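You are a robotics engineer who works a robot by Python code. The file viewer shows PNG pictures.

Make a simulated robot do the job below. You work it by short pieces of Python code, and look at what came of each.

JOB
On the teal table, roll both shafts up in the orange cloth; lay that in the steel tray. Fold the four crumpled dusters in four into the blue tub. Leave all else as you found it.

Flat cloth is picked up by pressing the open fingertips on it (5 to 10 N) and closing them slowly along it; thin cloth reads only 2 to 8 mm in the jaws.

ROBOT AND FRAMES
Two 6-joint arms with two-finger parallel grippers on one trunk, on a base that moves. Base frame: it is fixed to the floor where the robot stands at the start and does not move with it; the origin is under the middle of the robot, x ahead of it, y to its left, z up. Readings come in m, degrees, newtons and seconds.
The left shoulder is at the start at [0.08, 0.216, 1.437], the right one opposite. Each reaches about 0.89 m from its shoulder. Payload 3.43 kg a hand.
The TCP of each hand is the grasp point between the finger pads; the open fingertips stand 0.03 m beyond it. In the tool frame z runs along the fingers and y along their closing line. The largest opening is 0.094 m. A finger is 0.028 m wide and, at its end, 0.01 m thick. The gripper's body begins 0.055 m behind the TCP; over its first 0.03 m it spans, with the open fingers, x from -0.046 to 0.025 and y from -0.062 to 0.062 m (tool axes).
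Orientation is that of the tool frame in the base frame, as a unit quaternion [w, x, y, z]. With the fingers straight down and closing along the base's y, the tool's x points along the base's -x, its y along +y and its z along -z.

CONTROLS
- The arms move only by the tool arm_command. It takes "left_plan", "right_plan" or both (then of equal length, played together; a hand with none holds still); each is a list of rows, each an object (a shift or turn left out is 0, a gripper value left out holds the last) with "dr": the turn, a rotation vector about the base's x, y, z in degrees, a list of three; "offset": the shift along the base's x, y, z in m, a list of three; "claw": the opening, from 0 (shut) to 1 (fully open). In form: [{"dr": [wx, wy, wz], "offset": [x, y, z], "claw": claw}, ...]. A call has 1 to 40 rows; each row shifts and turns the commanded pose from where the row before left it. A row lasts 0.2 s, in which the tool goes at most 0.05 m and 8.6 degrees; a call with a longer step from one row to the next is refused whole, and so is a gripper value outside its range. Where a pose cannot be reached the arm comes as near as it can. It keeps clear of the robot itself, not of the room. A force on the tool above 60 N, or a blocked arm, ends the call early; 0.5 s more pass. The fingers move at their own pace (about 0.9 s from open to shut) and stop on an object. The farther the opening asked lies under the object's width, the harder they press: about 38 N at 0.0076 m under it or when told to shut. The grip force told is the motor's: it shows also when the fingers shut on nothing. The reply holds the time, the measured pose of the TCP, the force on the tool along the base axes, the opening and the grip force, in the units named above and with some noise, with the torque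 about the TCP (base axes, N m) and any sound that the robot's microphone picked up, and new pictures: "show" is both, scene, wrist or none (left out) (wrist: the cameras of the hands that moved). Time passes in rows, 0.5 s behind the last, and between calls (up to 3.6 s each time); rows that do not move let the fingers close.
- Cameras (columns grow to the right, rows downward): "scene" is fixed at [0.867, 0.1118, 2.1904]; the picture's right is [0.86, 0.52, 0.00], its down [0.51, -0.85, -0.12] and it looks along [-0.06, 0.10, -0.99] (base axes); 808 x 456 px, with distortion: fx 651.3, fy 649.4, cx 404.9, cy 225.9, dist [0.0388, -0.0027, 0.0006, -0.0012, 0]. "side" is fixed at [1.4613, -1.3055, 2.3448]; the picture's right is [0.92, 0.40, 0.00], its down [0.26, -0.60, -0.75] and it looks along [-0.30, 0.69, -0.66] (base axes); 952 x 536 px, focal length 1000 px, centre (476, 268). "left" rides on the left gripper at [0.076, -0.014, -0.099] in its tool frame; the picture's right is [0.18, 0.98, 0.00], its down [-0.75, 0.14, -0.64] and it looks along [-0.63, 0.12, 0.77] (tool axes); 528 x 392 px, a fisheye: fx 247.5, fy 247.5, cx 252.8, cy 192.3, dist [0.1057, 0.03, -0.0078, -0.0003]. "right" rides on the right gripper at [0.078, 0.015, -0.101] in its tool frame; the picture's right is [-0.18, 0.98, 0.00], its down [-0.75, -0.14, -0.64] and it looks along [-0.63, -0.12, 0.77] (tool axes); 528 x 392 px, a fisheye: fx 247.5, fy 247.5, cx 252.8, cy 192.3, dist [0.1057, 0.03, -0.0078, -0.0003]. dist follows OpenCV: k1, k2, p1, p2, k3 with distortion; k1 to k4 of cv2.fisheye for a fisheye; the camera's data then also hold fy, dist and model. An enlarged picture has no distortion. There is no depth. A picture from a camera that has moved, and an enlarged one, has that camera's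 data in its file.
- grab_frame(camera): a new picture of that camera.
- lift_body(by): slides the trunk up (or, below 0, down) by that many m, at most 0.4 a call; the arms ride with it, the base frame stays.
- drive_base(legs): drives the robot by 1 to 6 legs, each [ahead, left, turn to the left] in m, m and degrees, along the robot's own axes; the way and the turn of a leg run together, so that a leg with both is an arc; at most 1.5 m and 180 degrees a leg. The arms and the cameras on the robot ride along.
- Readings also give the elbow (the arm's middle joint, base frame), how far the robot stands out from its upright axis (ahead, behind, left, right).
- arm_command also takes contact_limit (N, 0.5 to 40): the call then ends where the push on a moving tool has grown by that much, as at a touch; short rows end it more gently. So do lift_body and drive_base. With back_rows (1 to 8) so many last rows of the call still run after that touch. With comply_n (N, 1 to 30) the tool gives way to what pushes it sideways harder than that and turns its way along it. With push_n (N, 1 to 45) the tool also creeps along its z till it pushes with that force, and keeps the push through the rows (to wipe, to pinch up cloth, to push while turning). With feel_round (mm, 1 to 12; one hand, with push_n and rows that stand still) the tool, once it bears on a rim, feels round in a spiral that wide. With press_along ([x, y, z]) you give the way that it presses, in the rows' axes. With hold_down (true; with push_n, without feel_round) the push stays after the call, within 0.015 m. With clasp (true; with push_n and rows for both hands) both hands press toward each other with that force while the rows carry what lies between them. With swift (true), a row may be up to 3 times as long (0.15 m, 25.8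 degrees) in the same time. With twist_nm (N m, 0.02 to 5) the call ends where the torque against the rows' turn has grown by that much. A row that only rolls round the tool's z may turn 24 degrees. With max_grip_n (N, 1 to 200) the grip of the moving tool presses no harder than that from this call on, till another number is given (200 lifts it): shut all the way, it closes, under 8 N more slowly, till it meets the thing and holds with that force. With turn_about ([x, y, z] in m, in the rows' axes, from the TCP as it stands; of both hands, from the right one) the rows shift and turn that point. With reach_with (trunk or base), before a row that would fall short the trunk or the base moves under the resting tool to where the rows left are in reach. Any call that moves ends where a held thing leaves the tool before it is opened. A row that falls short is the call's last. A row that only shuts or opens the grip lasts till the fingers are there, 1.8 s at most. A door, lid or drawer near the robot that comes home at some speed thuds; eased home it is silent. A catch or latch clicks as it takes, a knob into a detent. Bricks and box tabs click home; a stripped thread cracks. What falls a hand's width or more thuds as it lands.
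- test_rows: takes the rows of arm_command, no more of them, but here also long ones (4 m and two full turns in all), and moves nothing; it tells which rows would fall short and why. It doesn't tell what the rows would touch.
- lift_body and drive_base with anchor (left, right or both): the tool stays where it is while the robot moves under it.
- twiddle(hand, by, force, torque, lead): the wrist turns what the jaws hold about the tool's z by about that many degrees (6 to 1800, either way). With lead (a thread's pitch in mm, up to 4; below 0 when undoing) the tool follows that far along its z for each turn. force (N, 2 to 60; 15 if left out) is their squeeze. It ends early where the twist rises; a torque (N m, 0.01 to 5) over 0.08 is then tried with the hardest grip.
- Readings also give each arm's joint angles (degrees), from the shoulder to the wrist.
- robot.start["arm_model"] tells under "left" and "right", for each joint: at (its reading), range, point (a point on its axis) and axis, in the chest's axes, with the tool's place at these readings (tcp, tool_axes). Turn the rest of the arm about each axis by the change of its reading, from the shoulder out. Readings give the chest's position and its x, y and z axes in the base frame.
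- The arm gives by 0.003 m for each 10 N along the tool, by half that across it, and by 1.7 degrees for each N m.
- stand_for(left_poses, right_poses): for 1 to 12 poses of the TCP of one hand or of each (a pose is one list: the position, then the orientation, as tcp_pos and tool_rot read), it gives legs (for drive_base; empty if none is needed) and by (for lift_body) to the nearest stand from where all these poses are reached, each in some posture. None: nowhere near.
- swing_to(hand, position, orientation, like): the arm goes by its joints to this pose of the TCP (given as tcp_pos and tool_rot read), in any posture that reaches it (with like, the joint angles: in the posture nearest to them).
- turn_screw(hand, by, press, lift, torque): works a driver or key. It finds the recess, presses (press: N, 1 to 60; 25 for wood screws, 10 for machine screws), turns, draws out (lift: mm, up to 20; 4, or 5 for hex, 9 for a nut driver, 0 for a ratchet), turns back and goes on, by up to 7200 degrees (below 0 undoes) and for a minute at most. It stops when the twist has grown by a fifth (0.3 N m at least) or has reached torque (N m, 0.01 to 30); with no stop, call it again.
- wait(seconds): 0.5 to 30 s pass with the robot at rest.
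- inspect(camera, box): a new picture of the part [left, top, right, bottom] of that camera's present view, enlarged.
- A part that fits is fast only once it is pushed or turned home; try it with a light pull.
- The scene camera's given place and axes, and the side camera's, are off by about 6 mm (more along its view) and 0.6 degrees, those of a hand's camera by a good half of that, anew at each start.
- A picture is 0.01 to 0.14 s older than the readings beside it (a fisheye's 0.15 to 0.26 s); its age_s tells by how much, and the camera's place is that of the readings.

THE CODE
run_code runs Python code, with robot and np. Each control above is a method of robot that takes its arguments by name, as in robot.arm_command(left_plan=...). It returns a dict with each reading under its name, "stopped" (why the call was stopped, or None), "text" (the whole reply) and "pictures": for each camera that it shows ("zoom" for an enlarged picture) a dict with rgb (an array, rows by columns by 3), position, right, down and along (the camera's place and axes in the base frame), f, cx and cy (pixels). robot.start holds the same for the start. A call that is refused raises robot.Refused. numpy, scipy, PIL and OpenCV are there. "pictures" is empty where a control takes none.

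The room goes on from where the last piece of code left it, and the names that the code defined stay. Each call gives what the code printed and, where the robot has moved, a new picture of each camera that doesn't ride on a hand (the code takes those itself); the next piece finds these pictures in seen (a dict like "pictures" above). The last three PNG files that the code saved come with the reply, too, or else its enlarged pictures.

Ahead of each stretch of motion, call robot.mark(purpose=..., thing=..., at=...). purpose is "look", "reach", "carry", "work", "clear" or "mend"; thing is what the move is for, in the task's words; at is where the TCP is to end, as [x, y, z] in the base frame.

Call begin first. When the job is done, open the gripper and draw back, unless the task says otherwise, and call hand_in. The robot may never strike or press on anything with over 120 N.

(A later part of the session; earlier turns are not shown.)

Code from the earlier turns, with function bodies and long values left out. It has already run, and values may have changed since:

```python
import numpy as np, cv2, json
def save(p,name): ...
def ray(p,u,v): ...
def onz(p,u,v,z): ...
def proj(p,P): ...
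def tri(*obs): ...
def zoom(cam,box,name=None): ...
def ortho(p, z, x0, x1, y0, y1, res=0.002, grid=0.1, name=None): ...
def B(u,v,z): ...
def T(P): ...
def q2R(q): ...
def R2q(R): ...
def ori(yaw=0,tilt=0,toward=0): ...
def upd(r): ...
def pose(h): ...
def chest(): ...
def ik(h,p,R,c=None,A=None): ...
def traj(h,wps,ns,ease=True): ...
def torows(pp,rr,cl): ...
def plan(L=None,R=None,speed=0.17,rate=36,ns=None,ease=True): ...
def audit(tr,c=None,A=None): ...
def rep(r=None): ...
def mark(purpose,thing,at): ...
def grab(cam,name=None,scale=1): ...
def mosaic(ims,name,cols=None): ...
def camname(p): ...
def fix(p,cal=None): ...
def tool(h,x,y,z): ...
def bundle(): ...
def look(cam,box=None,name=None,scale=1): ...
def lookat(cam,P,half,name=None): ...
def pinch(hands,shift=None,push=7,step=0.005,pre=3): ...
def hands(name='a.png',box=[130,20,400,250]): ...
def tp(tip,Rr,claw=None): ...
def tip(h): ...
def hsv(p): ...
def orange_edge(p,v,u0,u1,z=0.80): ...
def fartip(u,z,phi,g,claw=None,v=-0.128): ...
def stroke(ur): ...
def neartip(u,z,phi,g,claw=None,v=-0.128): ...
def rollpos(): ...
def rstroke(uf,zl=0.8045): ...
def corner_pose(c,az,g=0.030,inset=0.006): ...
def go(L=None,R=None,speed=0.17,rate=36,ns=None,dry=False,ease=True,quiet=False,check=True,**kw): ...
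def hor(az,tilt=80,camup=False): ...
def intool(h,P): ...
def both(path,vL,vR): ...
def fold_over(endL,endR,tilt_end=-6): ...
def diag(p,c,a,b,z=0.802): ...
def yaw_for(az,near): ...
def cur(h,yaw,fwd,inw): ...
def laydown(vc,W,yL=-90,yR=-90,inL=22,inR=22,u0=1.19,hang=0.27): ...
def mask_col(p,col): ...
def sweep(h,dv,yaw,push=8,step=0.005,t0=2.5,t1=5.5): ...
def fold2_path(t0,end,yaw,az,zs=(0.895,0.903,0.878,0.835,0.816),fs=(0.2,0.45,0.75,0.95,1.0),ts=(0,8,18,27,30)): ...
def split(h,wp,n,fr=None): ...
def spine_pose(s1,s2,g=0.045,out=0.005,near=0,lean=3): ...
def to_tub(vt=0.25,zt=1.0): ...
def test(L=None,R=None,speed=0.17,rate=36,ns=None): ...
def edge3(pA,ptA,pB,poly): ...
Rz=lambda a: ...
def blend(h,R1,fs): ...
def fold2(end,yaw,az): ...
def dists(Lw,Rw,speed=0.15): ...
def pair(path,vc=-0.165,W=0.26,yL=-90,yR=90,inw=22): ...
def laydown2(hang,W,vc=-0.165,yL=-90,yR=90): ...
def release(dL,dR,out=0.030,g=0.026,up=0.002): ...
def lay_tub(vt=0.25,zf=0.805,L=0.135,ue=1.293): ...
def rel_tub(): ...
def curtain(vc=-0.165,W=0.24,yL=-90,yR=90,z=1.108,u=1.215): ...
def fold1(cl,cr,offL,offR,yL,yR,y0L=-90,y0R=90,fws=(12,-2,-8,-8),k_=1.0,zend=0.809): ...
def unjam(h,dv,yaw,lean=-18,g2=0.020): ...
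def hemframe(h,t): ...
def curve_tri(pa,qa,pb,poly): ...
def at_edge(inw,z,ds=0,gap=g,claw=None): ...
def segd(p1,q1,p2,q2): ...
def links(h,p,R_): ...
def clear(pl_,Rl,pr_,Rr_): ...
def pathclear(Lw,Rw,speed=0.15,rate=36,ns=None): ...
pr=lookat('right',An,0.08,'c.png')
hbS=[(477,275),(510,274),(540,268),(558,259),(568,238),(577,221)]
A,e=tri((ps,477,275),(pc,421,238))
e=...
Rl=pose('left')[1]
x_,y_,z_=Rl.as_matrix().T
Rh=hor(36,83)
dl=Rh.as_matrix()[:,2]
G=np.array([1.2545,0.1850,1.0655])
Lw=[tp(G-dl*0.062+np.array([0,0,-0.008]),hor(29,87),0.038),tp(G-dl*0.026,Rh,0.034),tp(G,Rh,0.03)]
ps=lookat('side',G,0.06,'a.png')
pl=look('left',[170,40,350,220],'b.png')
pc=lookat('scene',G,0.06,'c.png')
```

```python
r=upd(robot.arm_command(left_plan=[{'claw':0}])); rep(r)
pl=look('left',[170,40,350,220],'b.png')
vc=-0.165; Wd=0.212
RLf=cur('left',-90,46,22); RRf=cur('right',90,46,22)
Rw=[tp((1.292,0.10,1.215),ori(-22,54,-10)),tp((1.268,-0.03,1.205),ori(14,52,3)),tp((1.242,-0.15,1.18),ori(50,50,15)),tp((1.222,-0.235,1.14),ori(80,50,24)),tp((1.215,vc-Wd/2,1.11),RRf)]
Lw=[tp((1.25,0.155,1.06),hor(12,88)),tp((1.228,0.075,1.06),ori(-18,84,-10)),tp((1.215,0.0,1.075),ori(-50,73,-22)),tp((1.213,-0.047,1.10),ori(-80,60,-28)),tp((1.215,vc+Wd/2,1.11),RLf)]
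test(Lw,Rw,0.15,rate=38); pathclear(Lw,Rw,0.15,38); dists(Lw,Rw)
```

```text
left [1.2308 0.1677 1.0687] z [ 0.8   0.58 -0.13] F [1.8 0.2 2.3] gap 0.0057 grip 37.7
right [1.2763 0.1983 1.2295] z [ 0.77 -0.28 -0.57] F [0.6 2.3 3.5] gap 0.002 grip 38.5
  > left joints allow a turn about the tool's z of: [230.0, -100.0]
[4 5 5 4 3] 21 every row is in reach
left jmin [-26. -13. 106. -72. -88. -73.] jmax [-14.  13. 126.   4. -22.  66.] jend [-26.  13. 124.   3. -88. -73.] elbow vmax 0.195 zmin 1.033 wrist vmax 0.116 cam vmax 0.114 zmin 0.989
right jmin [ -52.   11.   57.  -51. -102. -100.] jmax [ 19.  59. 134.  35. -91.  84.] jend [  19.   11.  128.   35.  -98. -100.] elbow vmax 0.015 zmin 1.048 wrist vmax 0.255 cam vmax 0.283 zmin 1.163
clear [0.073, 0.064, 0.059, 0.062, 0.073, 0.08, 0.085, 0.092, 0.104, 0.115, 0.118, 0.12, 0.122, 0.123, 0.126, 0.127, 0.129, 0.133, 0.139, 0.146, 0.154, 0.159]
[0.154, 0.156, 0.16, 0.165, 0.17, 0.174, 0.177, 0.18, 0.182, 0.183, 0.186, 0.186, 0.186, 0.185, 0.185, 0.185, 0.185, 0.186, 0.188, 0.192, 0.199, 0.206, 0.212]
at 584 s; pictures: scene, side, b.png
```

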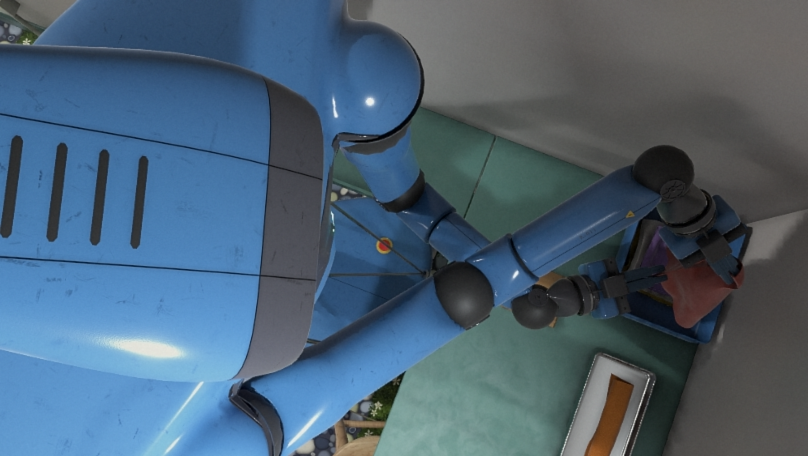

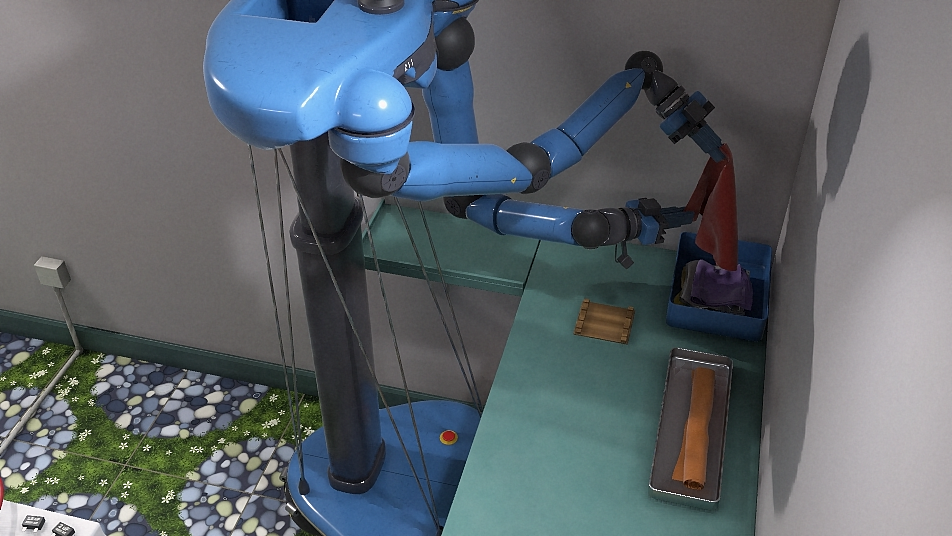

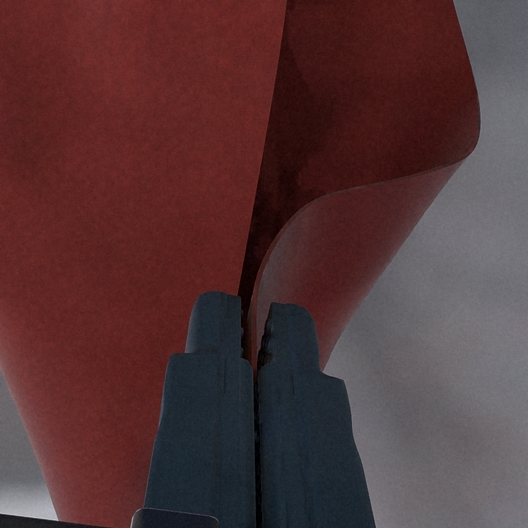

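```python
pl=look('left',[225,110,295,180],'b.png')
pc=lookat('scene',G-dl*0.01,0.03,'c.png')
ps=lookat('side',G-dl*0.01,0.03,'a.png')
r=robot.grab_frame(camera='left'); print({k:r[k] for k in r if 'gap' in k})
```

```text
{}
at 584 s; pictures: b.png, c.png, a.png
```

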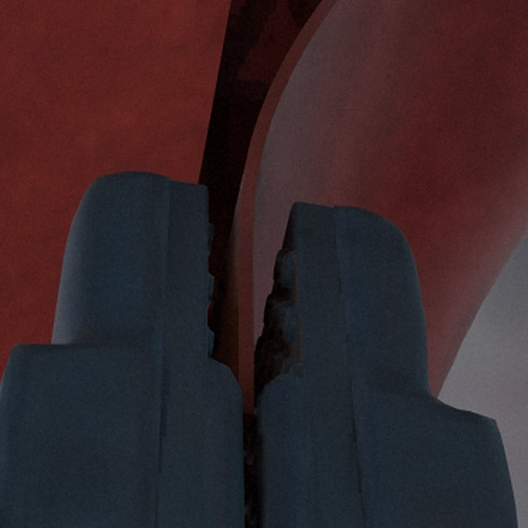

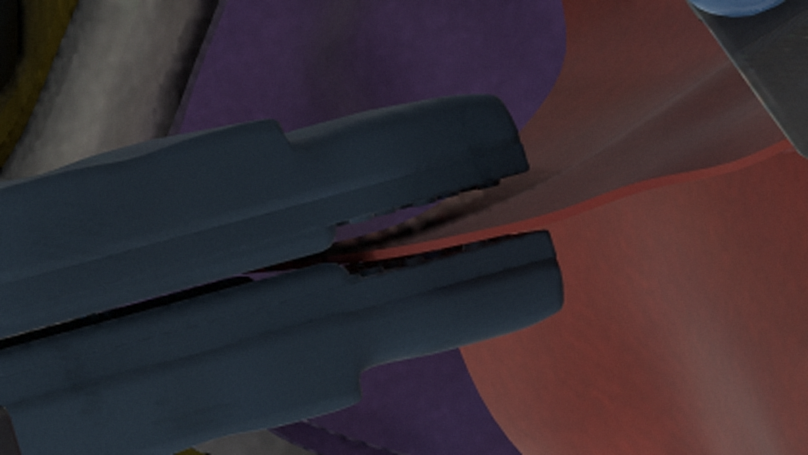

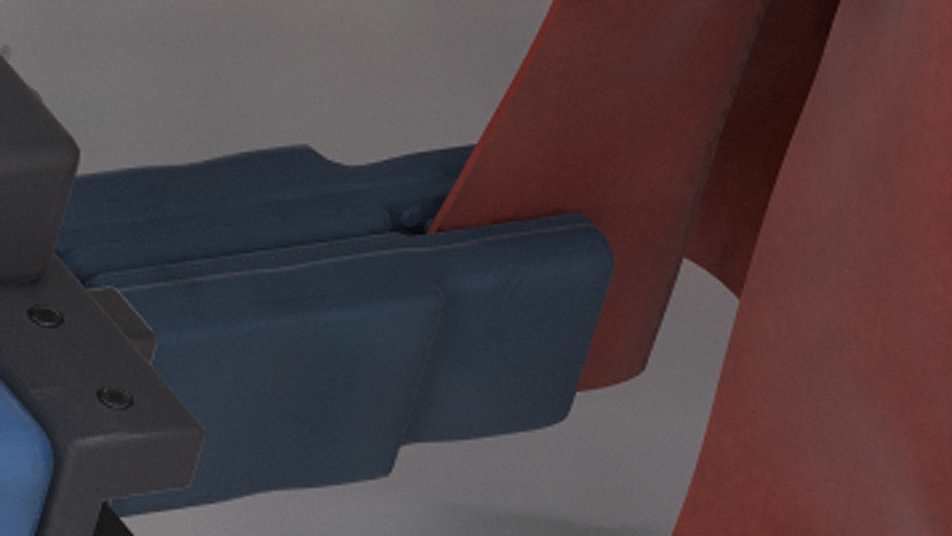

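```python
mark('work','red duster (spread between the hands)',Lw[-1][0])
r=go(L=Lw,R=Rw,speed=0.15,rate=38)
ps=lookat('side',(1.22,-0.165,0.99),0.19,'a.png')
pl=look('left',None); pr=look('right',None); mosaic([pl,pr],'b.png')
```

```text
left [ 1.1949 -0.0486  1.13  ] z [ 0.67 -0.38 -0.64] F [2.5 0.  1. ] gap 0.002 grip 38.1
right [ 1.1953 -0.2829  1.1293] z [ 0.67  0.38 -0.64] F [-2.5  2.6  4.9] gap 0.002 grip 37.7
  > left joints allow a turn about the tool's z of: [100.0, -240.0]
  > right joints allow a turn about the tool's z of: [270.0, -70.0]
b.png tile 528 392
at 589 s; pictures: scene, side, a.png, b.png
```

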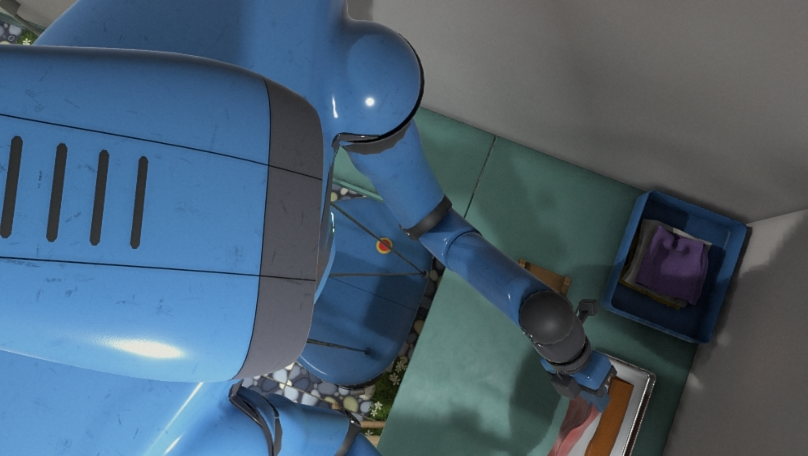

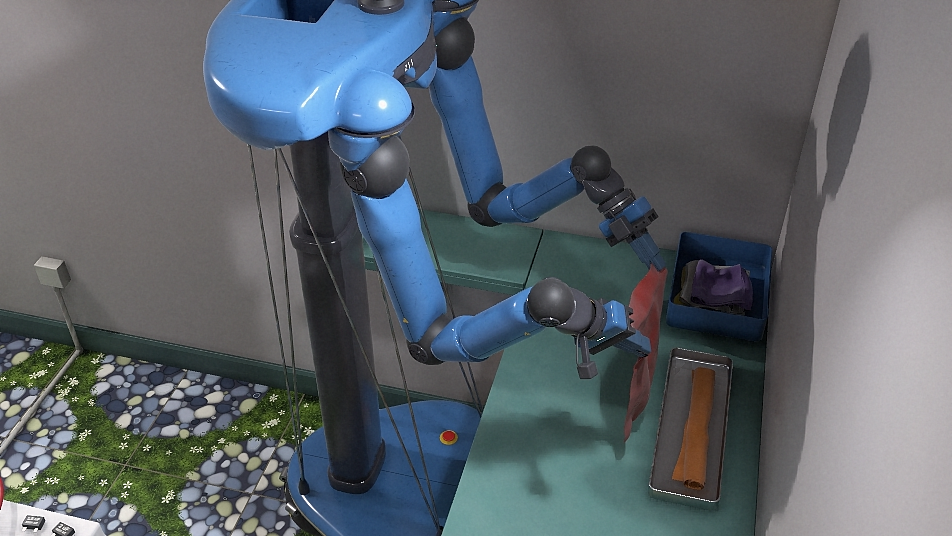

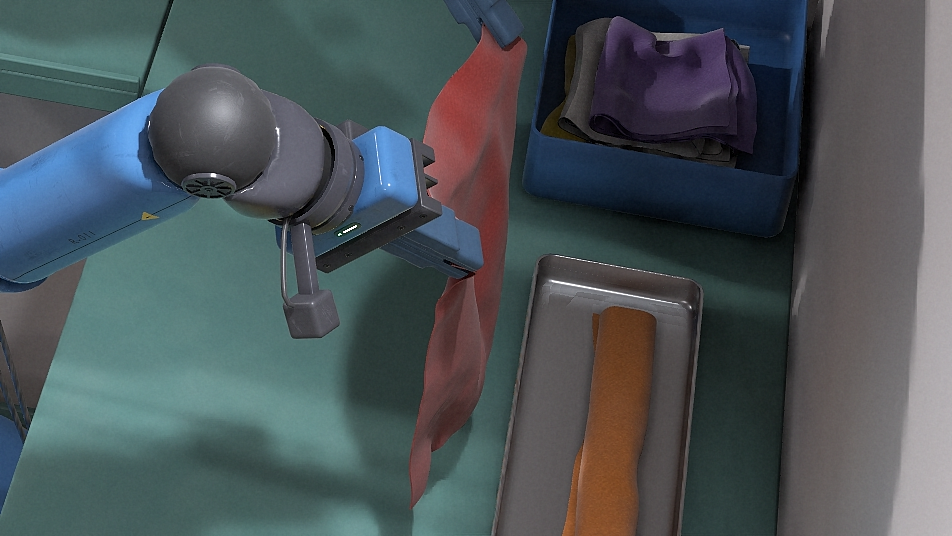

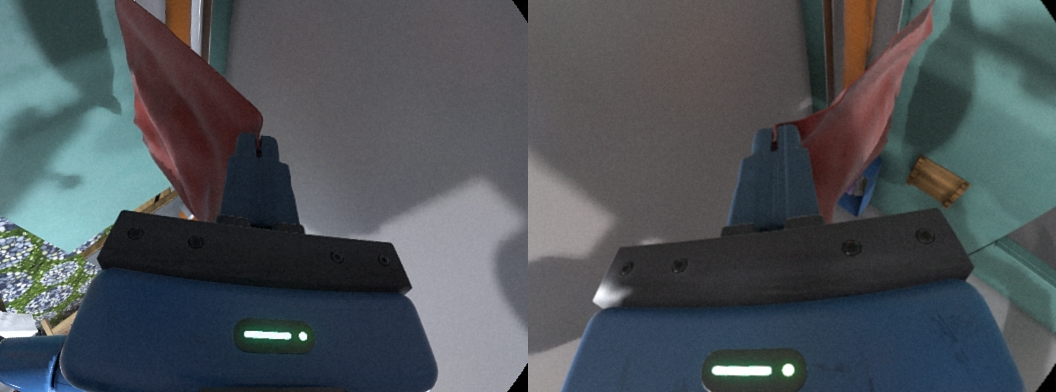

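```python
ps=lookat('side',(1.22,-0.165,0.99),0.19,'a.png')
pl=look('left',[60,0,330,270],'b.png'); pr=look('right',[200,0,470,270],'c.png')
```

```text
at 591 s; pictures: a.png, b.png, c.png
```

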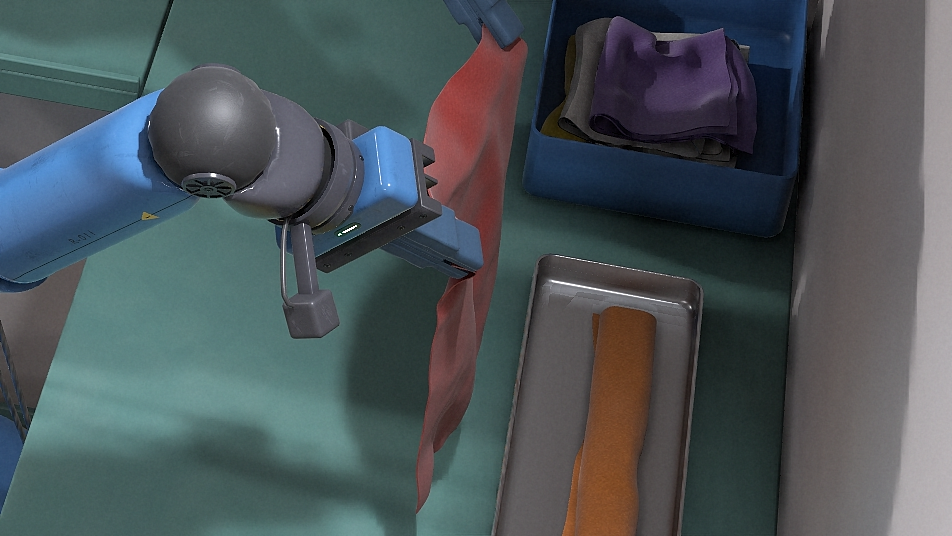

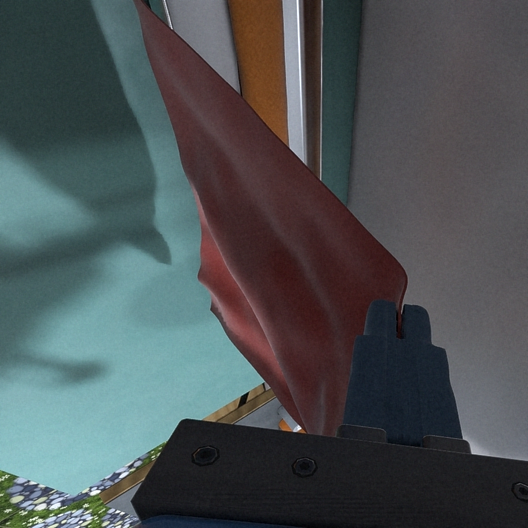

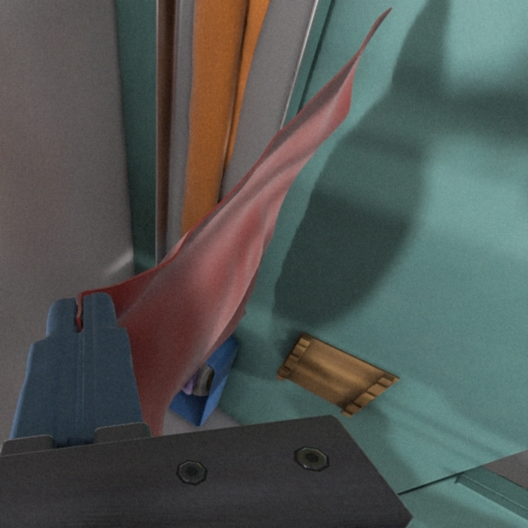

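```python
BR,e=tri((ps,417,514),(pr,391,8)); print('bottom right',BR,e); print(tri((ps,417,514),(pl,198,279)),tri((pr,391,8),(pl,198,279)))
tR=tip('right'); tL=tip('left'); print(tR,tL,'drop',tR[2]-BR[2],np.linalg.norm(tR-BR))
pc=lookat('scene',(1.21,-0.12,1.1),0.09,'b.png')
# left side hem
for q in [(380,245),(330,190),(240,95),(150,8)]:
    X,e=edge3(pl,q,ps,[(527,45),(516,110),(508,170),(500,240),(496,280),(488,330)]); print(q,X,round(e,4))
```

```text
bottom right [ 1.2081 -0.2881  0.8672] 5.4915583263342306e-05
(array([ 1.2124, -0.2678,  0.8441]), np.float64(0.004744990182961674)) (array([ 1.2176, -0.2772,  0.8346]), np.float64(0.0019241641254735234))
[ 1.2153 -0.2716  1.11  ] [ 1.215  -0.06    1.1108] drop 0.24282370714734058 0.24349053189946673
(380, 245) [ 1.2279 -0.0386  1.0833] 0.0003
(330, 190) [ 1.2279 -0.0357  1.0499] 0.0002
(240, 95) [ 1.2291 -0.0327  0.9808] 0.0001
(150, 8) [ 1.2323 -0.0347  0.8908] 0.0
at 591 s; pictures: b.png
```

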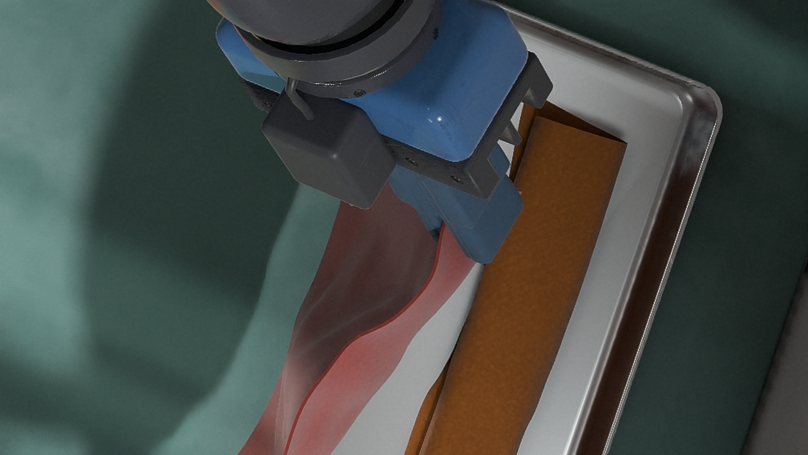

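```python
Wd=0.226
Lw,Rw=laydown2(0.245,Wd,vc,-90,90)
test(Lw,Rw,[0.1,0.15,0.15,0.15])
mark('work','red duster (lay out for the first fold)',Lw[-1][0])
r=go(L=Lw,R=Rw,speed=[0.1,0.15,0.15,0.15])
ps=lookat('side',(1.13,-0.165,0.83),0.14,'a.png')
pc=lookat('scene',(1.13,-0.13,0.82),0.15,'b.png')
```

```text
[3 2 3 4] 12 every row is in reach
left jmin [-35. -14. 122.   2. -87. -74.] jmax [-25.  13. 128.   6. -76. -60.] jend [-35. -14. 123.   6. -77. -60.] elbow vmax 0.214 zmin 1.033 wrist vmax 0.036 cam vmax 0.067 zmin 0.980
right jmin [  19.  -17.  124.   31.  -98. -117.] jmax [  29.   11.  130.   36.  -91. -100.] jend [  29.  -17.  125.   31.  -97. -117.] elbow vmax -0.213 zmin 1.033 wrist vmax -0.360 cam vmax -0.393 zmin 0.980
left [ 1.0236 -0.04    0.9269] z [ 0.38 -0.37 -0.85] F [ 1.7 -1.2  1.7] gap 0.002 grip 38.4
right [ 1.0229 -0.2889  0.9276] z [ 0.38  0.37 -0.85] F [-0.5  1.3  3.7] gap 0.002 grip 37.6
  > left joints allow a turn about the tool's z of: [110.0, -230.0]
  > right joints allow a turn about the tool's z of: [290.0, -50.0]
at 594 s; pictures: scene, side, a.png, b.png
```

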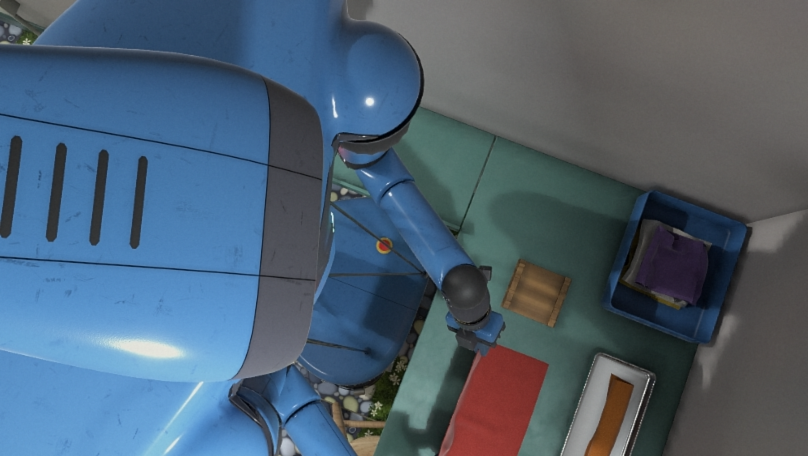

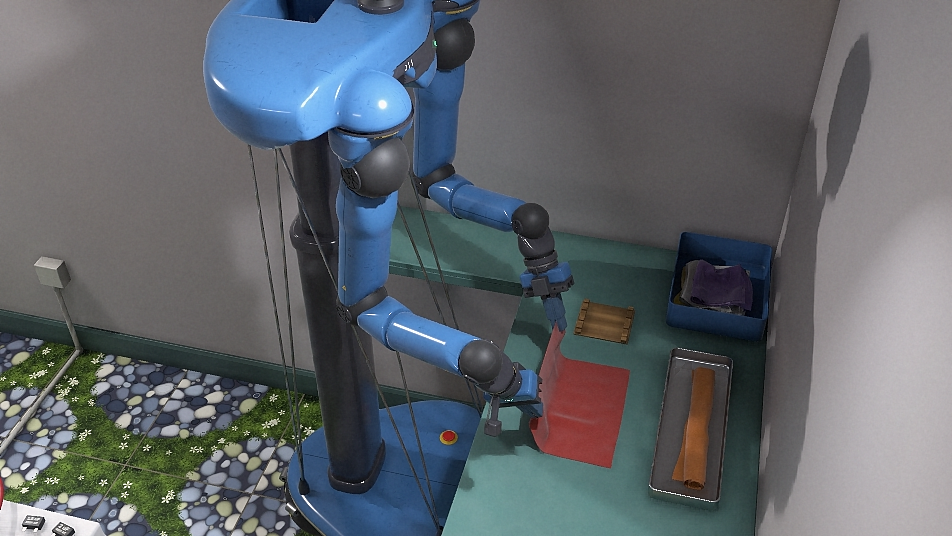

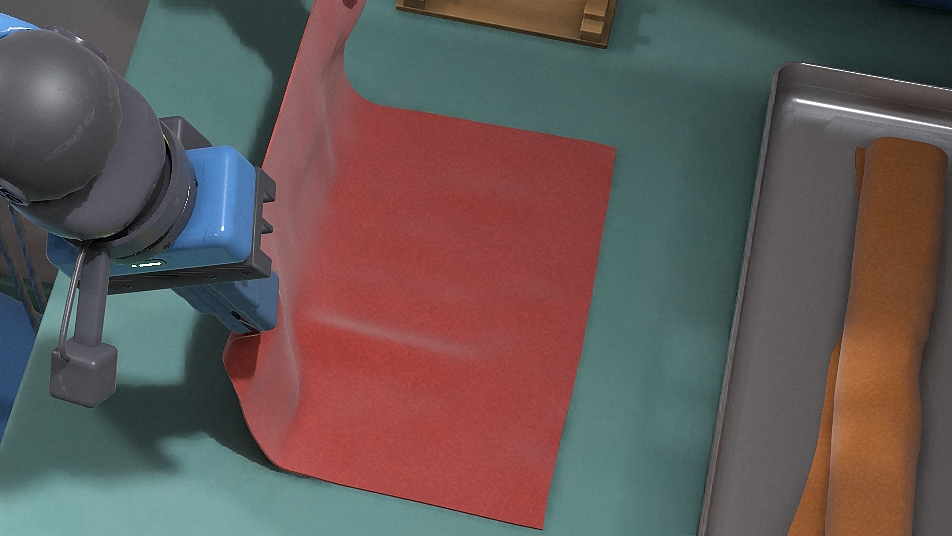

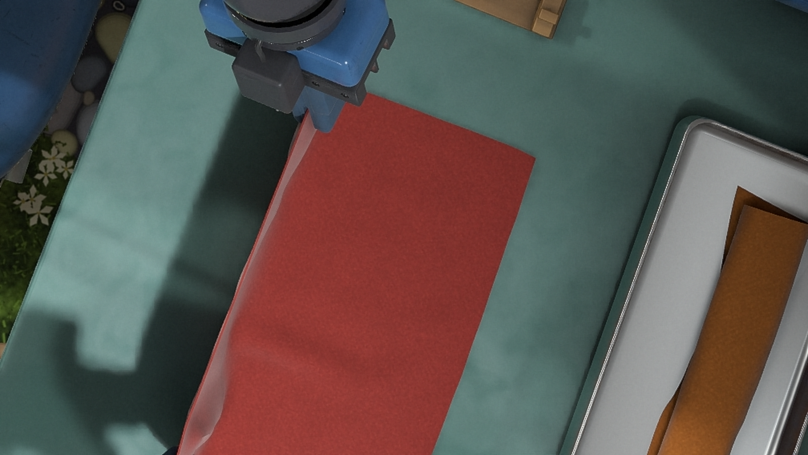

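```python
import linecache
cl=onz(ps,616,148,0.801); cr=onz(ps,543,529,0.801); print(cl,cr,np.linalg.norm(cl-cr),onz(pc,535,158,0.801))
keys=sorted([k for k in linecache.cache if str(k).startswith('code')],key=lambda k:int(k[4:]))
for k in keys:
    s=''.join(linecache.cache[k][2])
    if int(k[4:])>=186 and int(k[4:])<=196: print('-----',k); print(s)
```

```text
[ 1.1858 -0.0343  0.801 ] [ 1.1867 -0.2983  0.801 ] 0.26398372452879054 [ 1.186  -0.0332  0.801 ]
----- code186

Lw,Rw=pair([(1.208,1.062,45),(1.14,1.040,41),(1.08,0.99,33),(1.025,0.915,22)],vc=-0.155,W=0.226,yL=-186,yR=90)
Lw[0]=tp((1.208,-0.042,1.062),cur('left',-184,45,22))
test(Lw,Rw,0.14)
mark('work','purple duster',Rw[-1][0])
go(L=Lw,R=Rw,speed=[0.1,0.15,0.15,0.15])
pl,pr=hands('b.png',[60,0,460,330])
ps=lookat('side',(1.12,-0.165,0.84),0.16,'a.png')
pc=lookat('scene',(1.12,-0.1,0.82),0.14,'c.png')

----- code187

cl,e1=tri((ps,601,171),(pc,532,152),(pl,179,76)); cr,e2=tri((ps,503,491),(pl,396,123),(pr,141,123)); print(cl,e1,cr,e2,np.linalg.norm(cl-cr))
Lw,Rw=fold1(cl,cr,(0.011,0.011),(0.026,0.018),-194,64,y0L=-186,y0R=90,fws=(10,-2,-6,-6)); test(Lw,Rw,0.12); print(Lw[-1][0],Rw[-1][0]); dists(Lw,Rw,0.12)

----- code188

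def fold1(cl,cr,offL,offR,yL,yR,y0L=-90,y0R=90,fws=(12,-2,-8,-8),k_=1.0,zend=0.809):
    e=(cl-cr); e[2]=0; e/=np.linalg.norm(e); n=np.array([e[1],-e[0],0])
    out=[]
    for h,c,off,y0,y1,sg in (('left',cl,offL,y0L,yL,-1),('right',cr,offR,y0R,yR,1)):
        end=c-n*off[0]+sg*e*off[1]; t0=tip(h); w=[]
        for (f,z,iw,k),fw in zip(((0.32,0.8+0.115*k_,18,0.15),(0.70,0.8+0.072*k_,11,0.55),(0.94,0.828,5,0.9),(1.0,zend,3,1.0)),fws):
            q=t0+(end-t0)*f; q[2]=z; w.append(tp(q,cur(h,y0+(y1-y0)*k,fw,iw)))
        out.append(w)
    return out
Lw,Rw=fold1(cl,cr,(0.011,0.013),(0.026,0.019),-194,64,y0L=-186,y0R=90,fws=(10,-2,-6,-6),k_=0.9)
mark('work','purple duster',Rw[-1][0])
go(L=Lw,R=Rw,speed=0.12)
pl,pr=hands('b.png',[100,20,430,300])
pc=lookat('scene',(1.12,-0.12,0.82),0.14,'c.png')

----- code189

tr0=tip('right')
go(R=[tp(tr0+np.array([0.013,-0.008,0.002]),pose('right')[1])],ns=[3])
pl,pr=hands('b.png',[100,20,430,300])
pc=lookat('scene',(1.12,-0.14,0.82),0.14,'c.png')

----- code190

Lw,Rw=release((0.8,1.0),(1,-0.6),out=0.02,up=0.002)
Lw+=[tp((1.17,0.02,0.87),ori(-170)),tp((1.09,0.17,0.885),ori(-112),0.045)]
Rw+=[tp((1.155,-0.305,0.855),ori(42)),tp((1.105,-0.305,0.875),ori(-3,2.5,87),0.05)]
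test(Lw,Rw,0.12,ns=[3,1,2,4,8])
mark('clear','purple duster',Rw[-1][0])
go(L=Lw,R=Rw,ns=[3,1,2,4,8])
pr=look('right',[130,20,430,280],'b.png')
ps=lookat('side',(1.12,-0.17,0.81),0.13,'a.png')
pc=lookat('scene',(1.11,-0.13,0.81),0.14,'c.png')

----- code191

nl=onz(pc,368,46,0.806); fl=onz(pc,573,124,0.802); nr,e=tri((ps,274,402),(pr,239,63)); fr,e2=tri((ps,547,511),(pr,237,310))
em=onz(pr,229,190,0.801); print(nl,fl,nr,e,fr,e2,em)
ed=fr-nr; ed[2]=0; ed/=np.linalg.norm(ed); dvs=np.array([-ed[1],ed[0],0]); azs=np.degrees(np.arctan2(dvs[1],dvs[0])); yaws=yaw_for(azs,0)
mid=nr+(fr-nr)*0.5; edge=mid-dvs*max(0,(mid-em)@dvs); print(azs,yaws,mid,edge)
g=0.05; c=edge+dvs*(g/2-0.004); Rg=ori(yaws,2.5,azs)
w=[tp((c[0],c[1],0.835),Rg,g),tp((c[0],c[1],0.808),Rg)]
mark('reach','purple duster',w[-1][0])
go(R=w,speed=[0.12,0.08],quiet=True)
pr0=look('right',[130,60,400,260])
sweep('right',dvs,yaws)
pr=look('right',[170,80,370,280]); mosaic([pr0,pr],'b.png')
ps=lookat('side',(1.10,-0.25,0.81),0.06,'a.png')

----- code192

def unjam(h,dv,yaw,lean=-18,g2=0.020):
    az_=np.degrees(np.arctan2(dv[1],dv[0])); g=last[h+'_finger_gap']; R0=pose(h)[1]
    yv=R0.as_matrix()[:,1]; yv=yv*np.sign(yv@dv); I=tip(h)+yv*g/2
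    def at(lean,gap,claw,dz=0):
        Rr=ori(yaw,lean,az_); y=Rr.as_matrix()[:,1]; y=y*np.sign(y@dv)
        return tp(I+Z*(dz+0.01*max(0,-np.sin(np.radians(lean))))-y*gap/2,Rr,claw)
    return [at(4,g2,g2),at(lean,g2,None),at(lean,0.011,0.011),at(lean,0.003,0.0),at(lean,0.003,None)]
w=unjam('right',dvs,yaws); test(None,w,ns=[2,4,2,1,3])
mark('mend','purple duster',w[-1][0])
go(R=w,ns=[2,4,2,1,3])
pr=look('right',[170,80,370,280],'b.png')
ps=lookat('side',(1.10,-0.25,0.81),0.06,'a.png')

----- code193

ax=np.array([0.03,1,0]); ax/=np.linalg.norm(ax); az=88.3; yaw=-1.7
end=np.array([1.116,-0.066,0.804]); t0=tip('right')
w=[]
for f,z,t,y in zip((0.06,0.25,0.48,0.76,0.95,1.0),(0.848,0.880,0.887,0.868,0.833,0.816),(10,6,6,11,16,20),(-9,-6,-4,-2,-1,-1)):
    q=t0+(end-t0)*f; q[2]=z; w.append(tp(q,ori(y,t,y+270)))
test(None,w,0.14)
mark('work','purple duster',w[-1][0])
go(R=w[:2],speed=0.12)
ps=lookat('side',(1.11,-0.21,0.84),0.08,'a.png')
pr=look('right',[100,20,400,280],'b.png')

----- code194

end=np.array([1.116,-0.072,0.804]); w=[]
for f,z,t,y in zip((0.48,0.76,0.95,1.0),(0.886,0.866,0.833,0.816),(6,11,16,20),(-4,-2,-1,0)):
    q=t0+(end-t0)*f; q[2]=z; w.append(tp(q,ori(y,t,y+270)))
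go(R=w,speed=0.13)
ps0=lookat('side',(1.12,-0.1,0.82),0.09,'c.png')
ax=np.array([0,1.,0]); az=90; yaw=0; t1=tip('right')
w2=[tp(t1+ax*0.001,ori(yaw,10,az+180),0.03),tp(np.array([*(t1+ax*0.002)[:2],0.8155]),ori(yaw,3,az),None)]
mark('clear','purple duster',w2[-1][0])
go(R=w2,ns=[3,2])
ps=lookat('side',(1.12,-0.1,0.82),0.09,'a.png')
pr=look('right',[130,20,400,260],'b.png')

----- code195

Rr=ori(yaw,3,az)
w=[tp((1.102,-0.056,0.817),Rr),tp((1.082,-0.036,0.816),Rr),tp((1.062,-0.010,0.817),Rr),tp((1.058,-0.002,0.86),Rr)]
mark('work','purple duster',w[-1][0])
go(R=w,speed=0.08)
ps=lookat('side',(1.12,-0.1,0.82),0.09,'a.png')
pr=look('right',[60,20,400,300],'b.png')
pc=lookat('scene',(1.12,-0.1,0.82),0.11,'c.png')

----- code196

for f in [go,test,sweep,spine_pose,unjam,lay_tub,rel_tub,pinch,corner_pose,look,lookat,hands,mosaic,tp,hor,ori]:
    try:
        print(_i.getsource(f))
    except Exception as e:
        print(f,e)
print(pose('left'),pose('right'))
at 594 s; pictures: none, as the robot has not moved
```

```python
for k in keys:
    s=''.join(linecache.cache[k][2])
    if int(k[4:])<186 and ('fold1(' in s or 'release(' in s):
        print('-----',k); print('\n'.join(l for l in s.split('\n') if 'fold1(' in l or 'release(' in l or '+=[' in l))
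pl,pr=hands('b.png',[170,60,350,240])
```

```text
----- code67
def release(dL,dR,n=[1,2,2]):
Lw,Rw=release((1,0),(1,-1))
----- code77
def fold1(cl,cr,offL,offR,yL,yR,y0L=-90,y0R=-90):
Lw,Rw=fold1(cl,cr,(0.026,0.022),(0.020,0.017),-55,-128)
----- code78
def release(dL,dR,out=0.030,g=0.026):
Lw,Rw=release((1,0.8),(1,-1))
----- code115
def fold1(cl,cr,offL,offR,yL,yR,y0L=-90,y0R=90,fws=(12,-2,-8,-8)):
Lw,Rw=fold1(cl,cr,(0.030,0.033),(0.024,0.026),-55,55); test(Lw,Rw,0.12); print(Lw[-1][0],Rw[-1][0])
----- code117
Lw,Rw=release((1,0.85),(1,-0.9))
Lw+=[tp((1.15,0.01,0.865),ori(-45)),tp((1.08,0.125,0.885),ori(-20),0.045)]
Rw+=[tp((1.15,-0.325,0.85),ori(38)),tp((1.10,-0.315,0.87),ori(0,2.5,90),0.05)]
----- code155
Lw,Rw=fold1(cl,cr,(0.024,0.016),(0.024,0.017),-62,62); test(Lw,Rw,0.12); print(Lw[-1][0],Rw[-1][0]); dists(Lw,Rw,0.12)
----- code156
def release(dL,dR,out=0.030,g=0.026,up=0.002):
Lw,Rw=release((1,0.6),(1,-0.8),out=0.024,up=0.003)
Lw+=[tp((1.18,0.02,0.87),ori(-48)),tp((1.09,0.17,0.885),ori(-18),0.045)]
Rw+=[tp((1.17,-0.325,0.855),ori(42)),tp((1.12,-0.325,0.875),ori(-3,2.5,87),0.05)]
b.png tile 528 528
at 594 s; pictures: b.png
```

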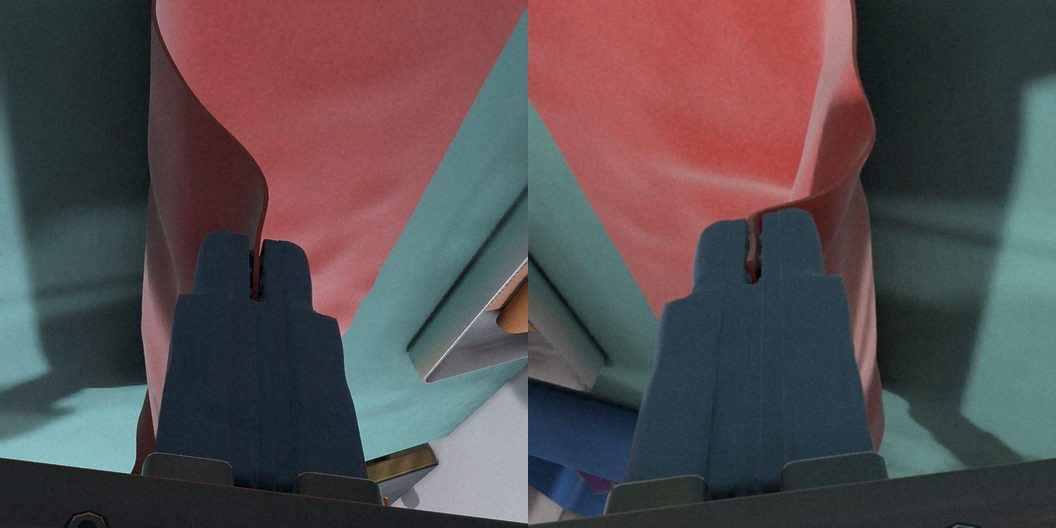

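```python
Lw,Rw=fold1(cl,cr,(0.023,0.019),(0.020,0.016),-64,64,fws=(10,-2,-6,-6),k_=0.9)
test(Lw,Rw,0.12); dists(Lw,Rw,0.12)
mark('work','red duster (first fold)',Rw[-1][0])
r=go(L=Lw,R=Rw,speed=0.12)
pl,pr=hands('b.png',[100,20,430,300])
pc=lookat('scene',(1.12,-0.12,0.82),0.14,'c.png')
```

```text
[3 3 3 1] 10 every row is in reach
left jmin [ -35.  -14.   63.    5. -101.  -60.] jmax [-26.  26. 123.  11. -76. -37.] jend [-26.  26.  63.   5. -93. -37.] elbow vmax 0.215 zmin 1.033 wrist vmax 0.037 cam vmax 0.068 zmin 0.939
right jmin [   6.  -17.   76.    2. -110. -117.] jmax [ 29.  17. 125.  31. -97. -69.] jend [   6.   17.   76.    2. -100.  -69.] elbow vmax -0.212 zmin 1.033 wrist vmax -0.295 cam vmax -0.353 zmin 0.941
[0.226, 0.227, 0.227, 0.227, 0.228, 0.228, 0.228, 0.228, 0.229, 0.229, 0.229]
left [ 1.1669 -0.052   0.8404] z [-0.11 -0.05 -0.99] F [ 0.8 -1.9  3.1] gap 0.002 grip 37.8
right [ 1.1703 -0.2842  0.8379] z [-0.11  0.06 -0.99] F [-0.6 -0.7  2.3] gap 0.002 grip 37.8
  > left joints allow a turn about the tool's z of: [130.0, -210.0]
  > right joints allow a turn about the tool's z of: [240.0, -100.0]
b.png tile 528 528
at 597 s; pictures: scene, side, b.png, c.png
```

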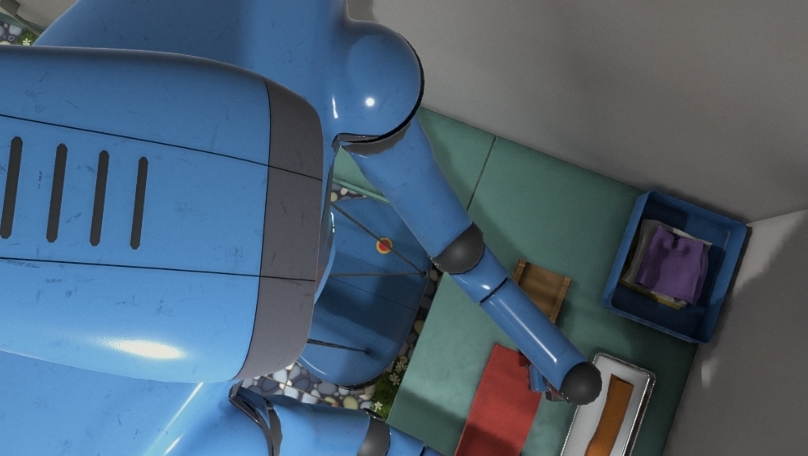

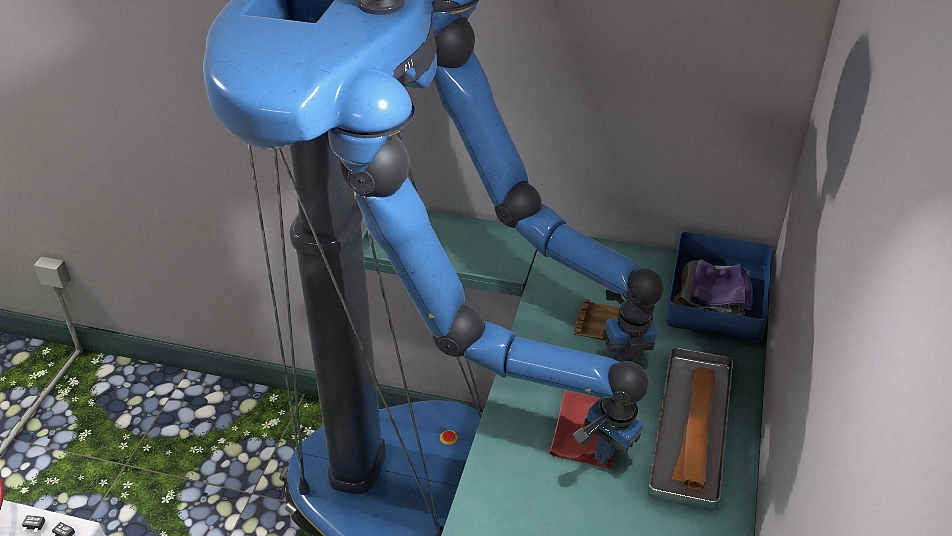

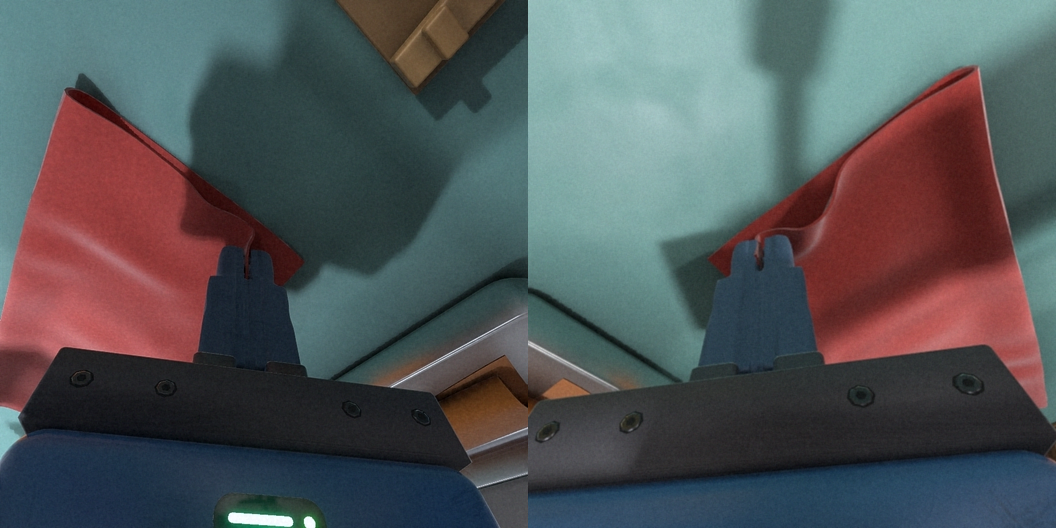

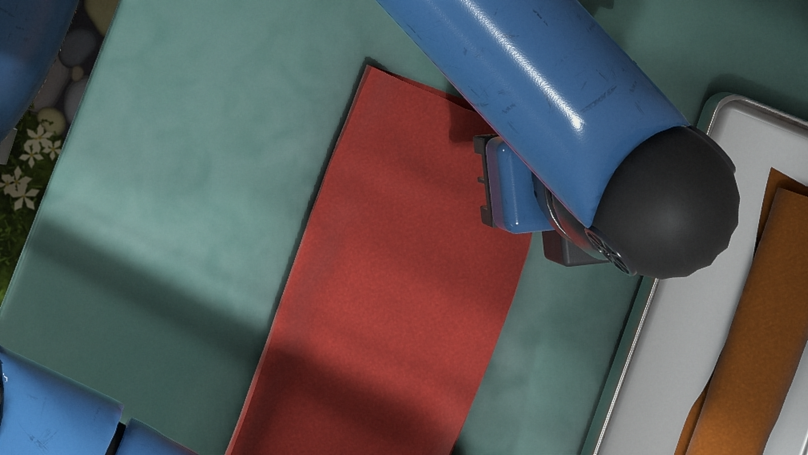

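```python
print(onz(pl,303,262,0.801),onz(pr,181,258,0.801),tip('left'),tip('right'))
Lw,Rw=release((1,0.6),(1,-0.7),out=0.024,up=0.002)
Lw+=[tp((1.18,0.02,0.87),ori(-48)),tp((1.09,0.17,0.885),ori(-18),0.045)]
Rw+=[tp((1.17,-0.315,0.855),ori(42)),tp((1.118,-0.312,0.875),ori(-1,2.5,89),0.05)]
test(Lw,Rw,0.12,ns=[3,1,2,4,7])
mark('clear','red duster',Rw[-1][0])
r=go(L=Lw,R=Rw,ns=[3,1,2,4,7])
pr=look('right',[130,20,430,280],'b.png')
ps=lookat('side',(1.12,-0.17,0.81),0.13,'a.png')
pc=lookat('scene',(1.11,-0.13,0.81),0.14,'c.png')
```

```text
[ 1.1851 -0.0319  0.801 ] [ 1.1862 -0.3001  0.801 ] [ 1.1636 -0.0535  0.8106] [ 1.1671 -0.2825  0.8081]
[3 1 2 4 7] 17 every row is in reach
left jmin [ -26.    2.   60.    0. -112.  -40.] jmax [ -2.  29. 110.   5. -93. -16.] jend [  -2.    2.  110.    0. -112.  -16.] elbow vmax 0.182 zmin 1.036 wrist vmax 0.170 cam vmax 0.180 zmin 0.941
right jmin [   6.    7.   72.   -0. -109.  -71.] jmax [ 11.  21. 102.   3. -99.  -9.] jend [  11.    7.  102.    3. -109.   -9.] elbow vmax -0.262 zmin 1.042 wrist vmax -0.296 cam vmax -0.301 zmin 0.940
left [1.089  0.1703 0.9134] z [ 0.01 -0.   -1.  ] F [ 2.3 -0.3  1.2] gap 0.0449 grip 0.1
right [ 1.1173 -0.3134  0.9056] z [ 0.    0.04 -1.  ] F [-0.6  0.1  1.3] gap 0.0499 grip 0.1
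  > left joints allow a turn about the tool's z of: [150.0, -180.0]
  > right joints allow a turn about the tool's z of: [180.0, -160.0]
at 601 s; pictures: scene, side, b.png, a.png, c.png
```

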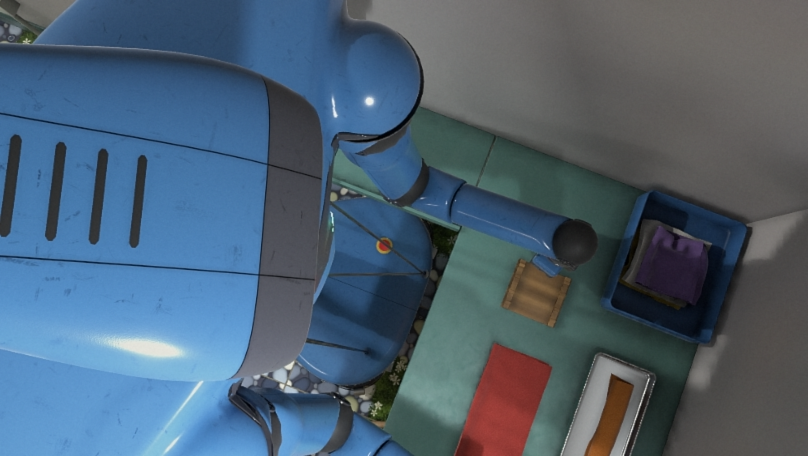

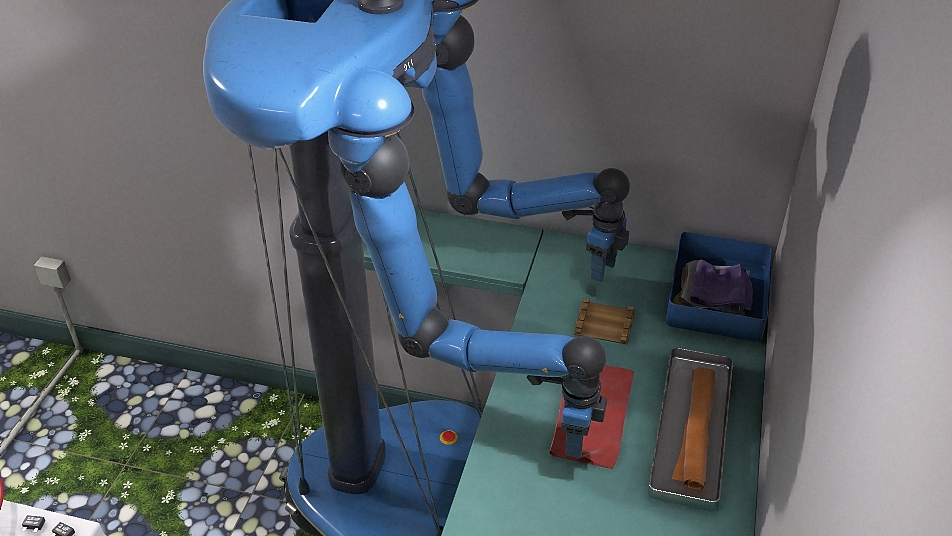

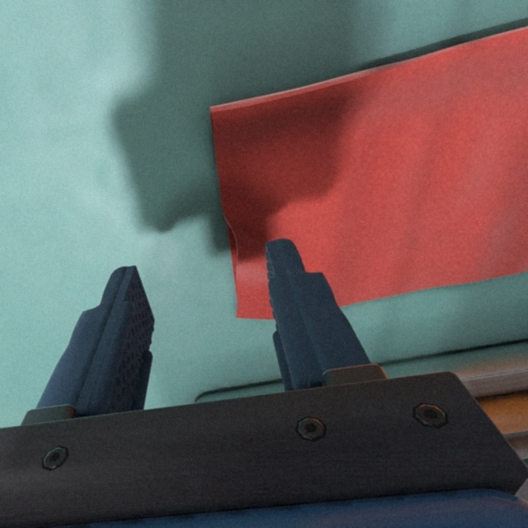

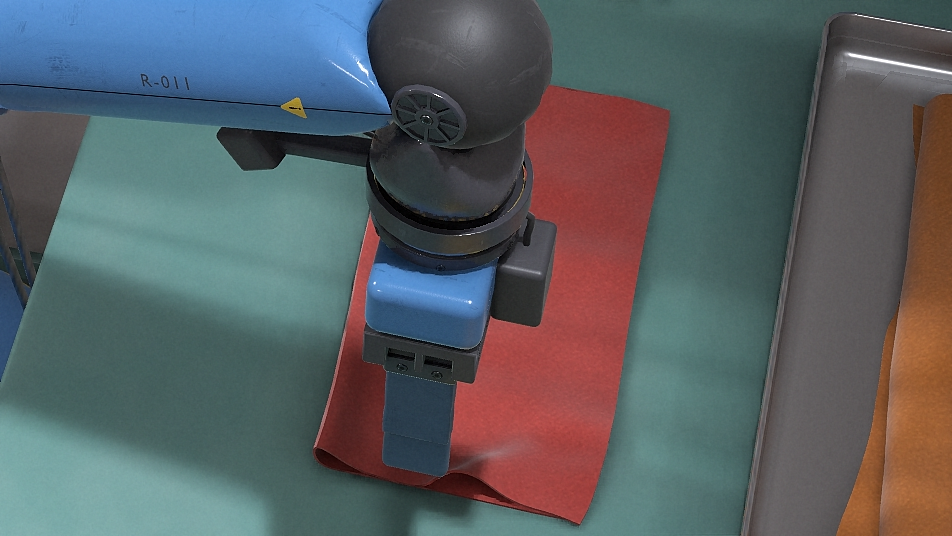

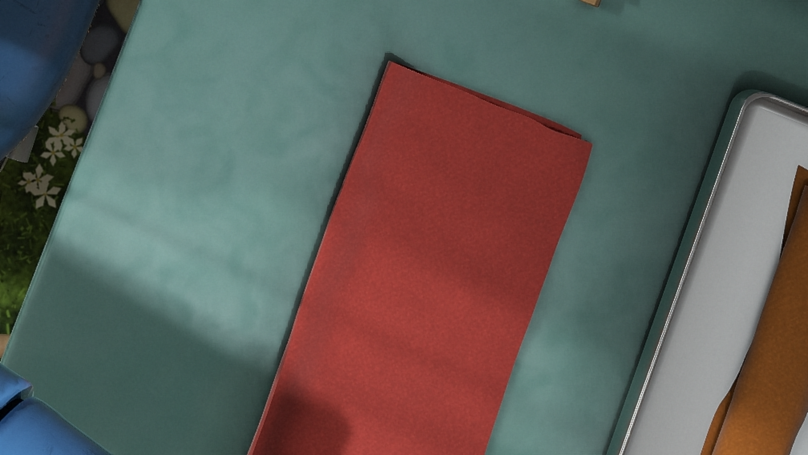

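```python
nl=onz(pc,392,62,0.806); fl=onz(pc,591,143,0.803); nr,e=tri((ps,315,449),(pr,210,107)); fr,e2=tri((ps,580,524),(pr,238,317))
em=onz(pr,221,200,0.801); em2=onz(ps,440,490,0.801); print(nl,fl,nr,e,fr,e2,em,em2)
ed=fr-nr; ed[2]=0; ed/=np.linalg.norm(ed); dvs=np.array([-ed[1],ed[0],0]); azs=np.degrees(np.arctan2(dvs[1],dvs[0])); yaws=yaw_for(azs,0)
mid=nr+(fr-nr)*0.48; edge=mid-dvs*max(0,(mid-em)@dvs,(mid-em2)@dvs); print(azs,yaws,mid,edge)
```

```text
[ 1.0661 -0.034   0.806 ] [ 1.1933 -0.035   0.803 ] [ 1.0655 -0.2972  0.8117] 0.0008182466091851115 [ 1.1895 -0.3017  0.8025] 0.00041089751559891276 [ 1.1093 -0.2996  0.801 ] [ 1.125  -0.2971  0.801 ]
87.90792078955722 -2.092079210442776 [ 1.125  -0.2993  0.8073] [ 1.125  -0.3001  0.8073]
at 601 s; pictures: none, as the robot has not moved
```

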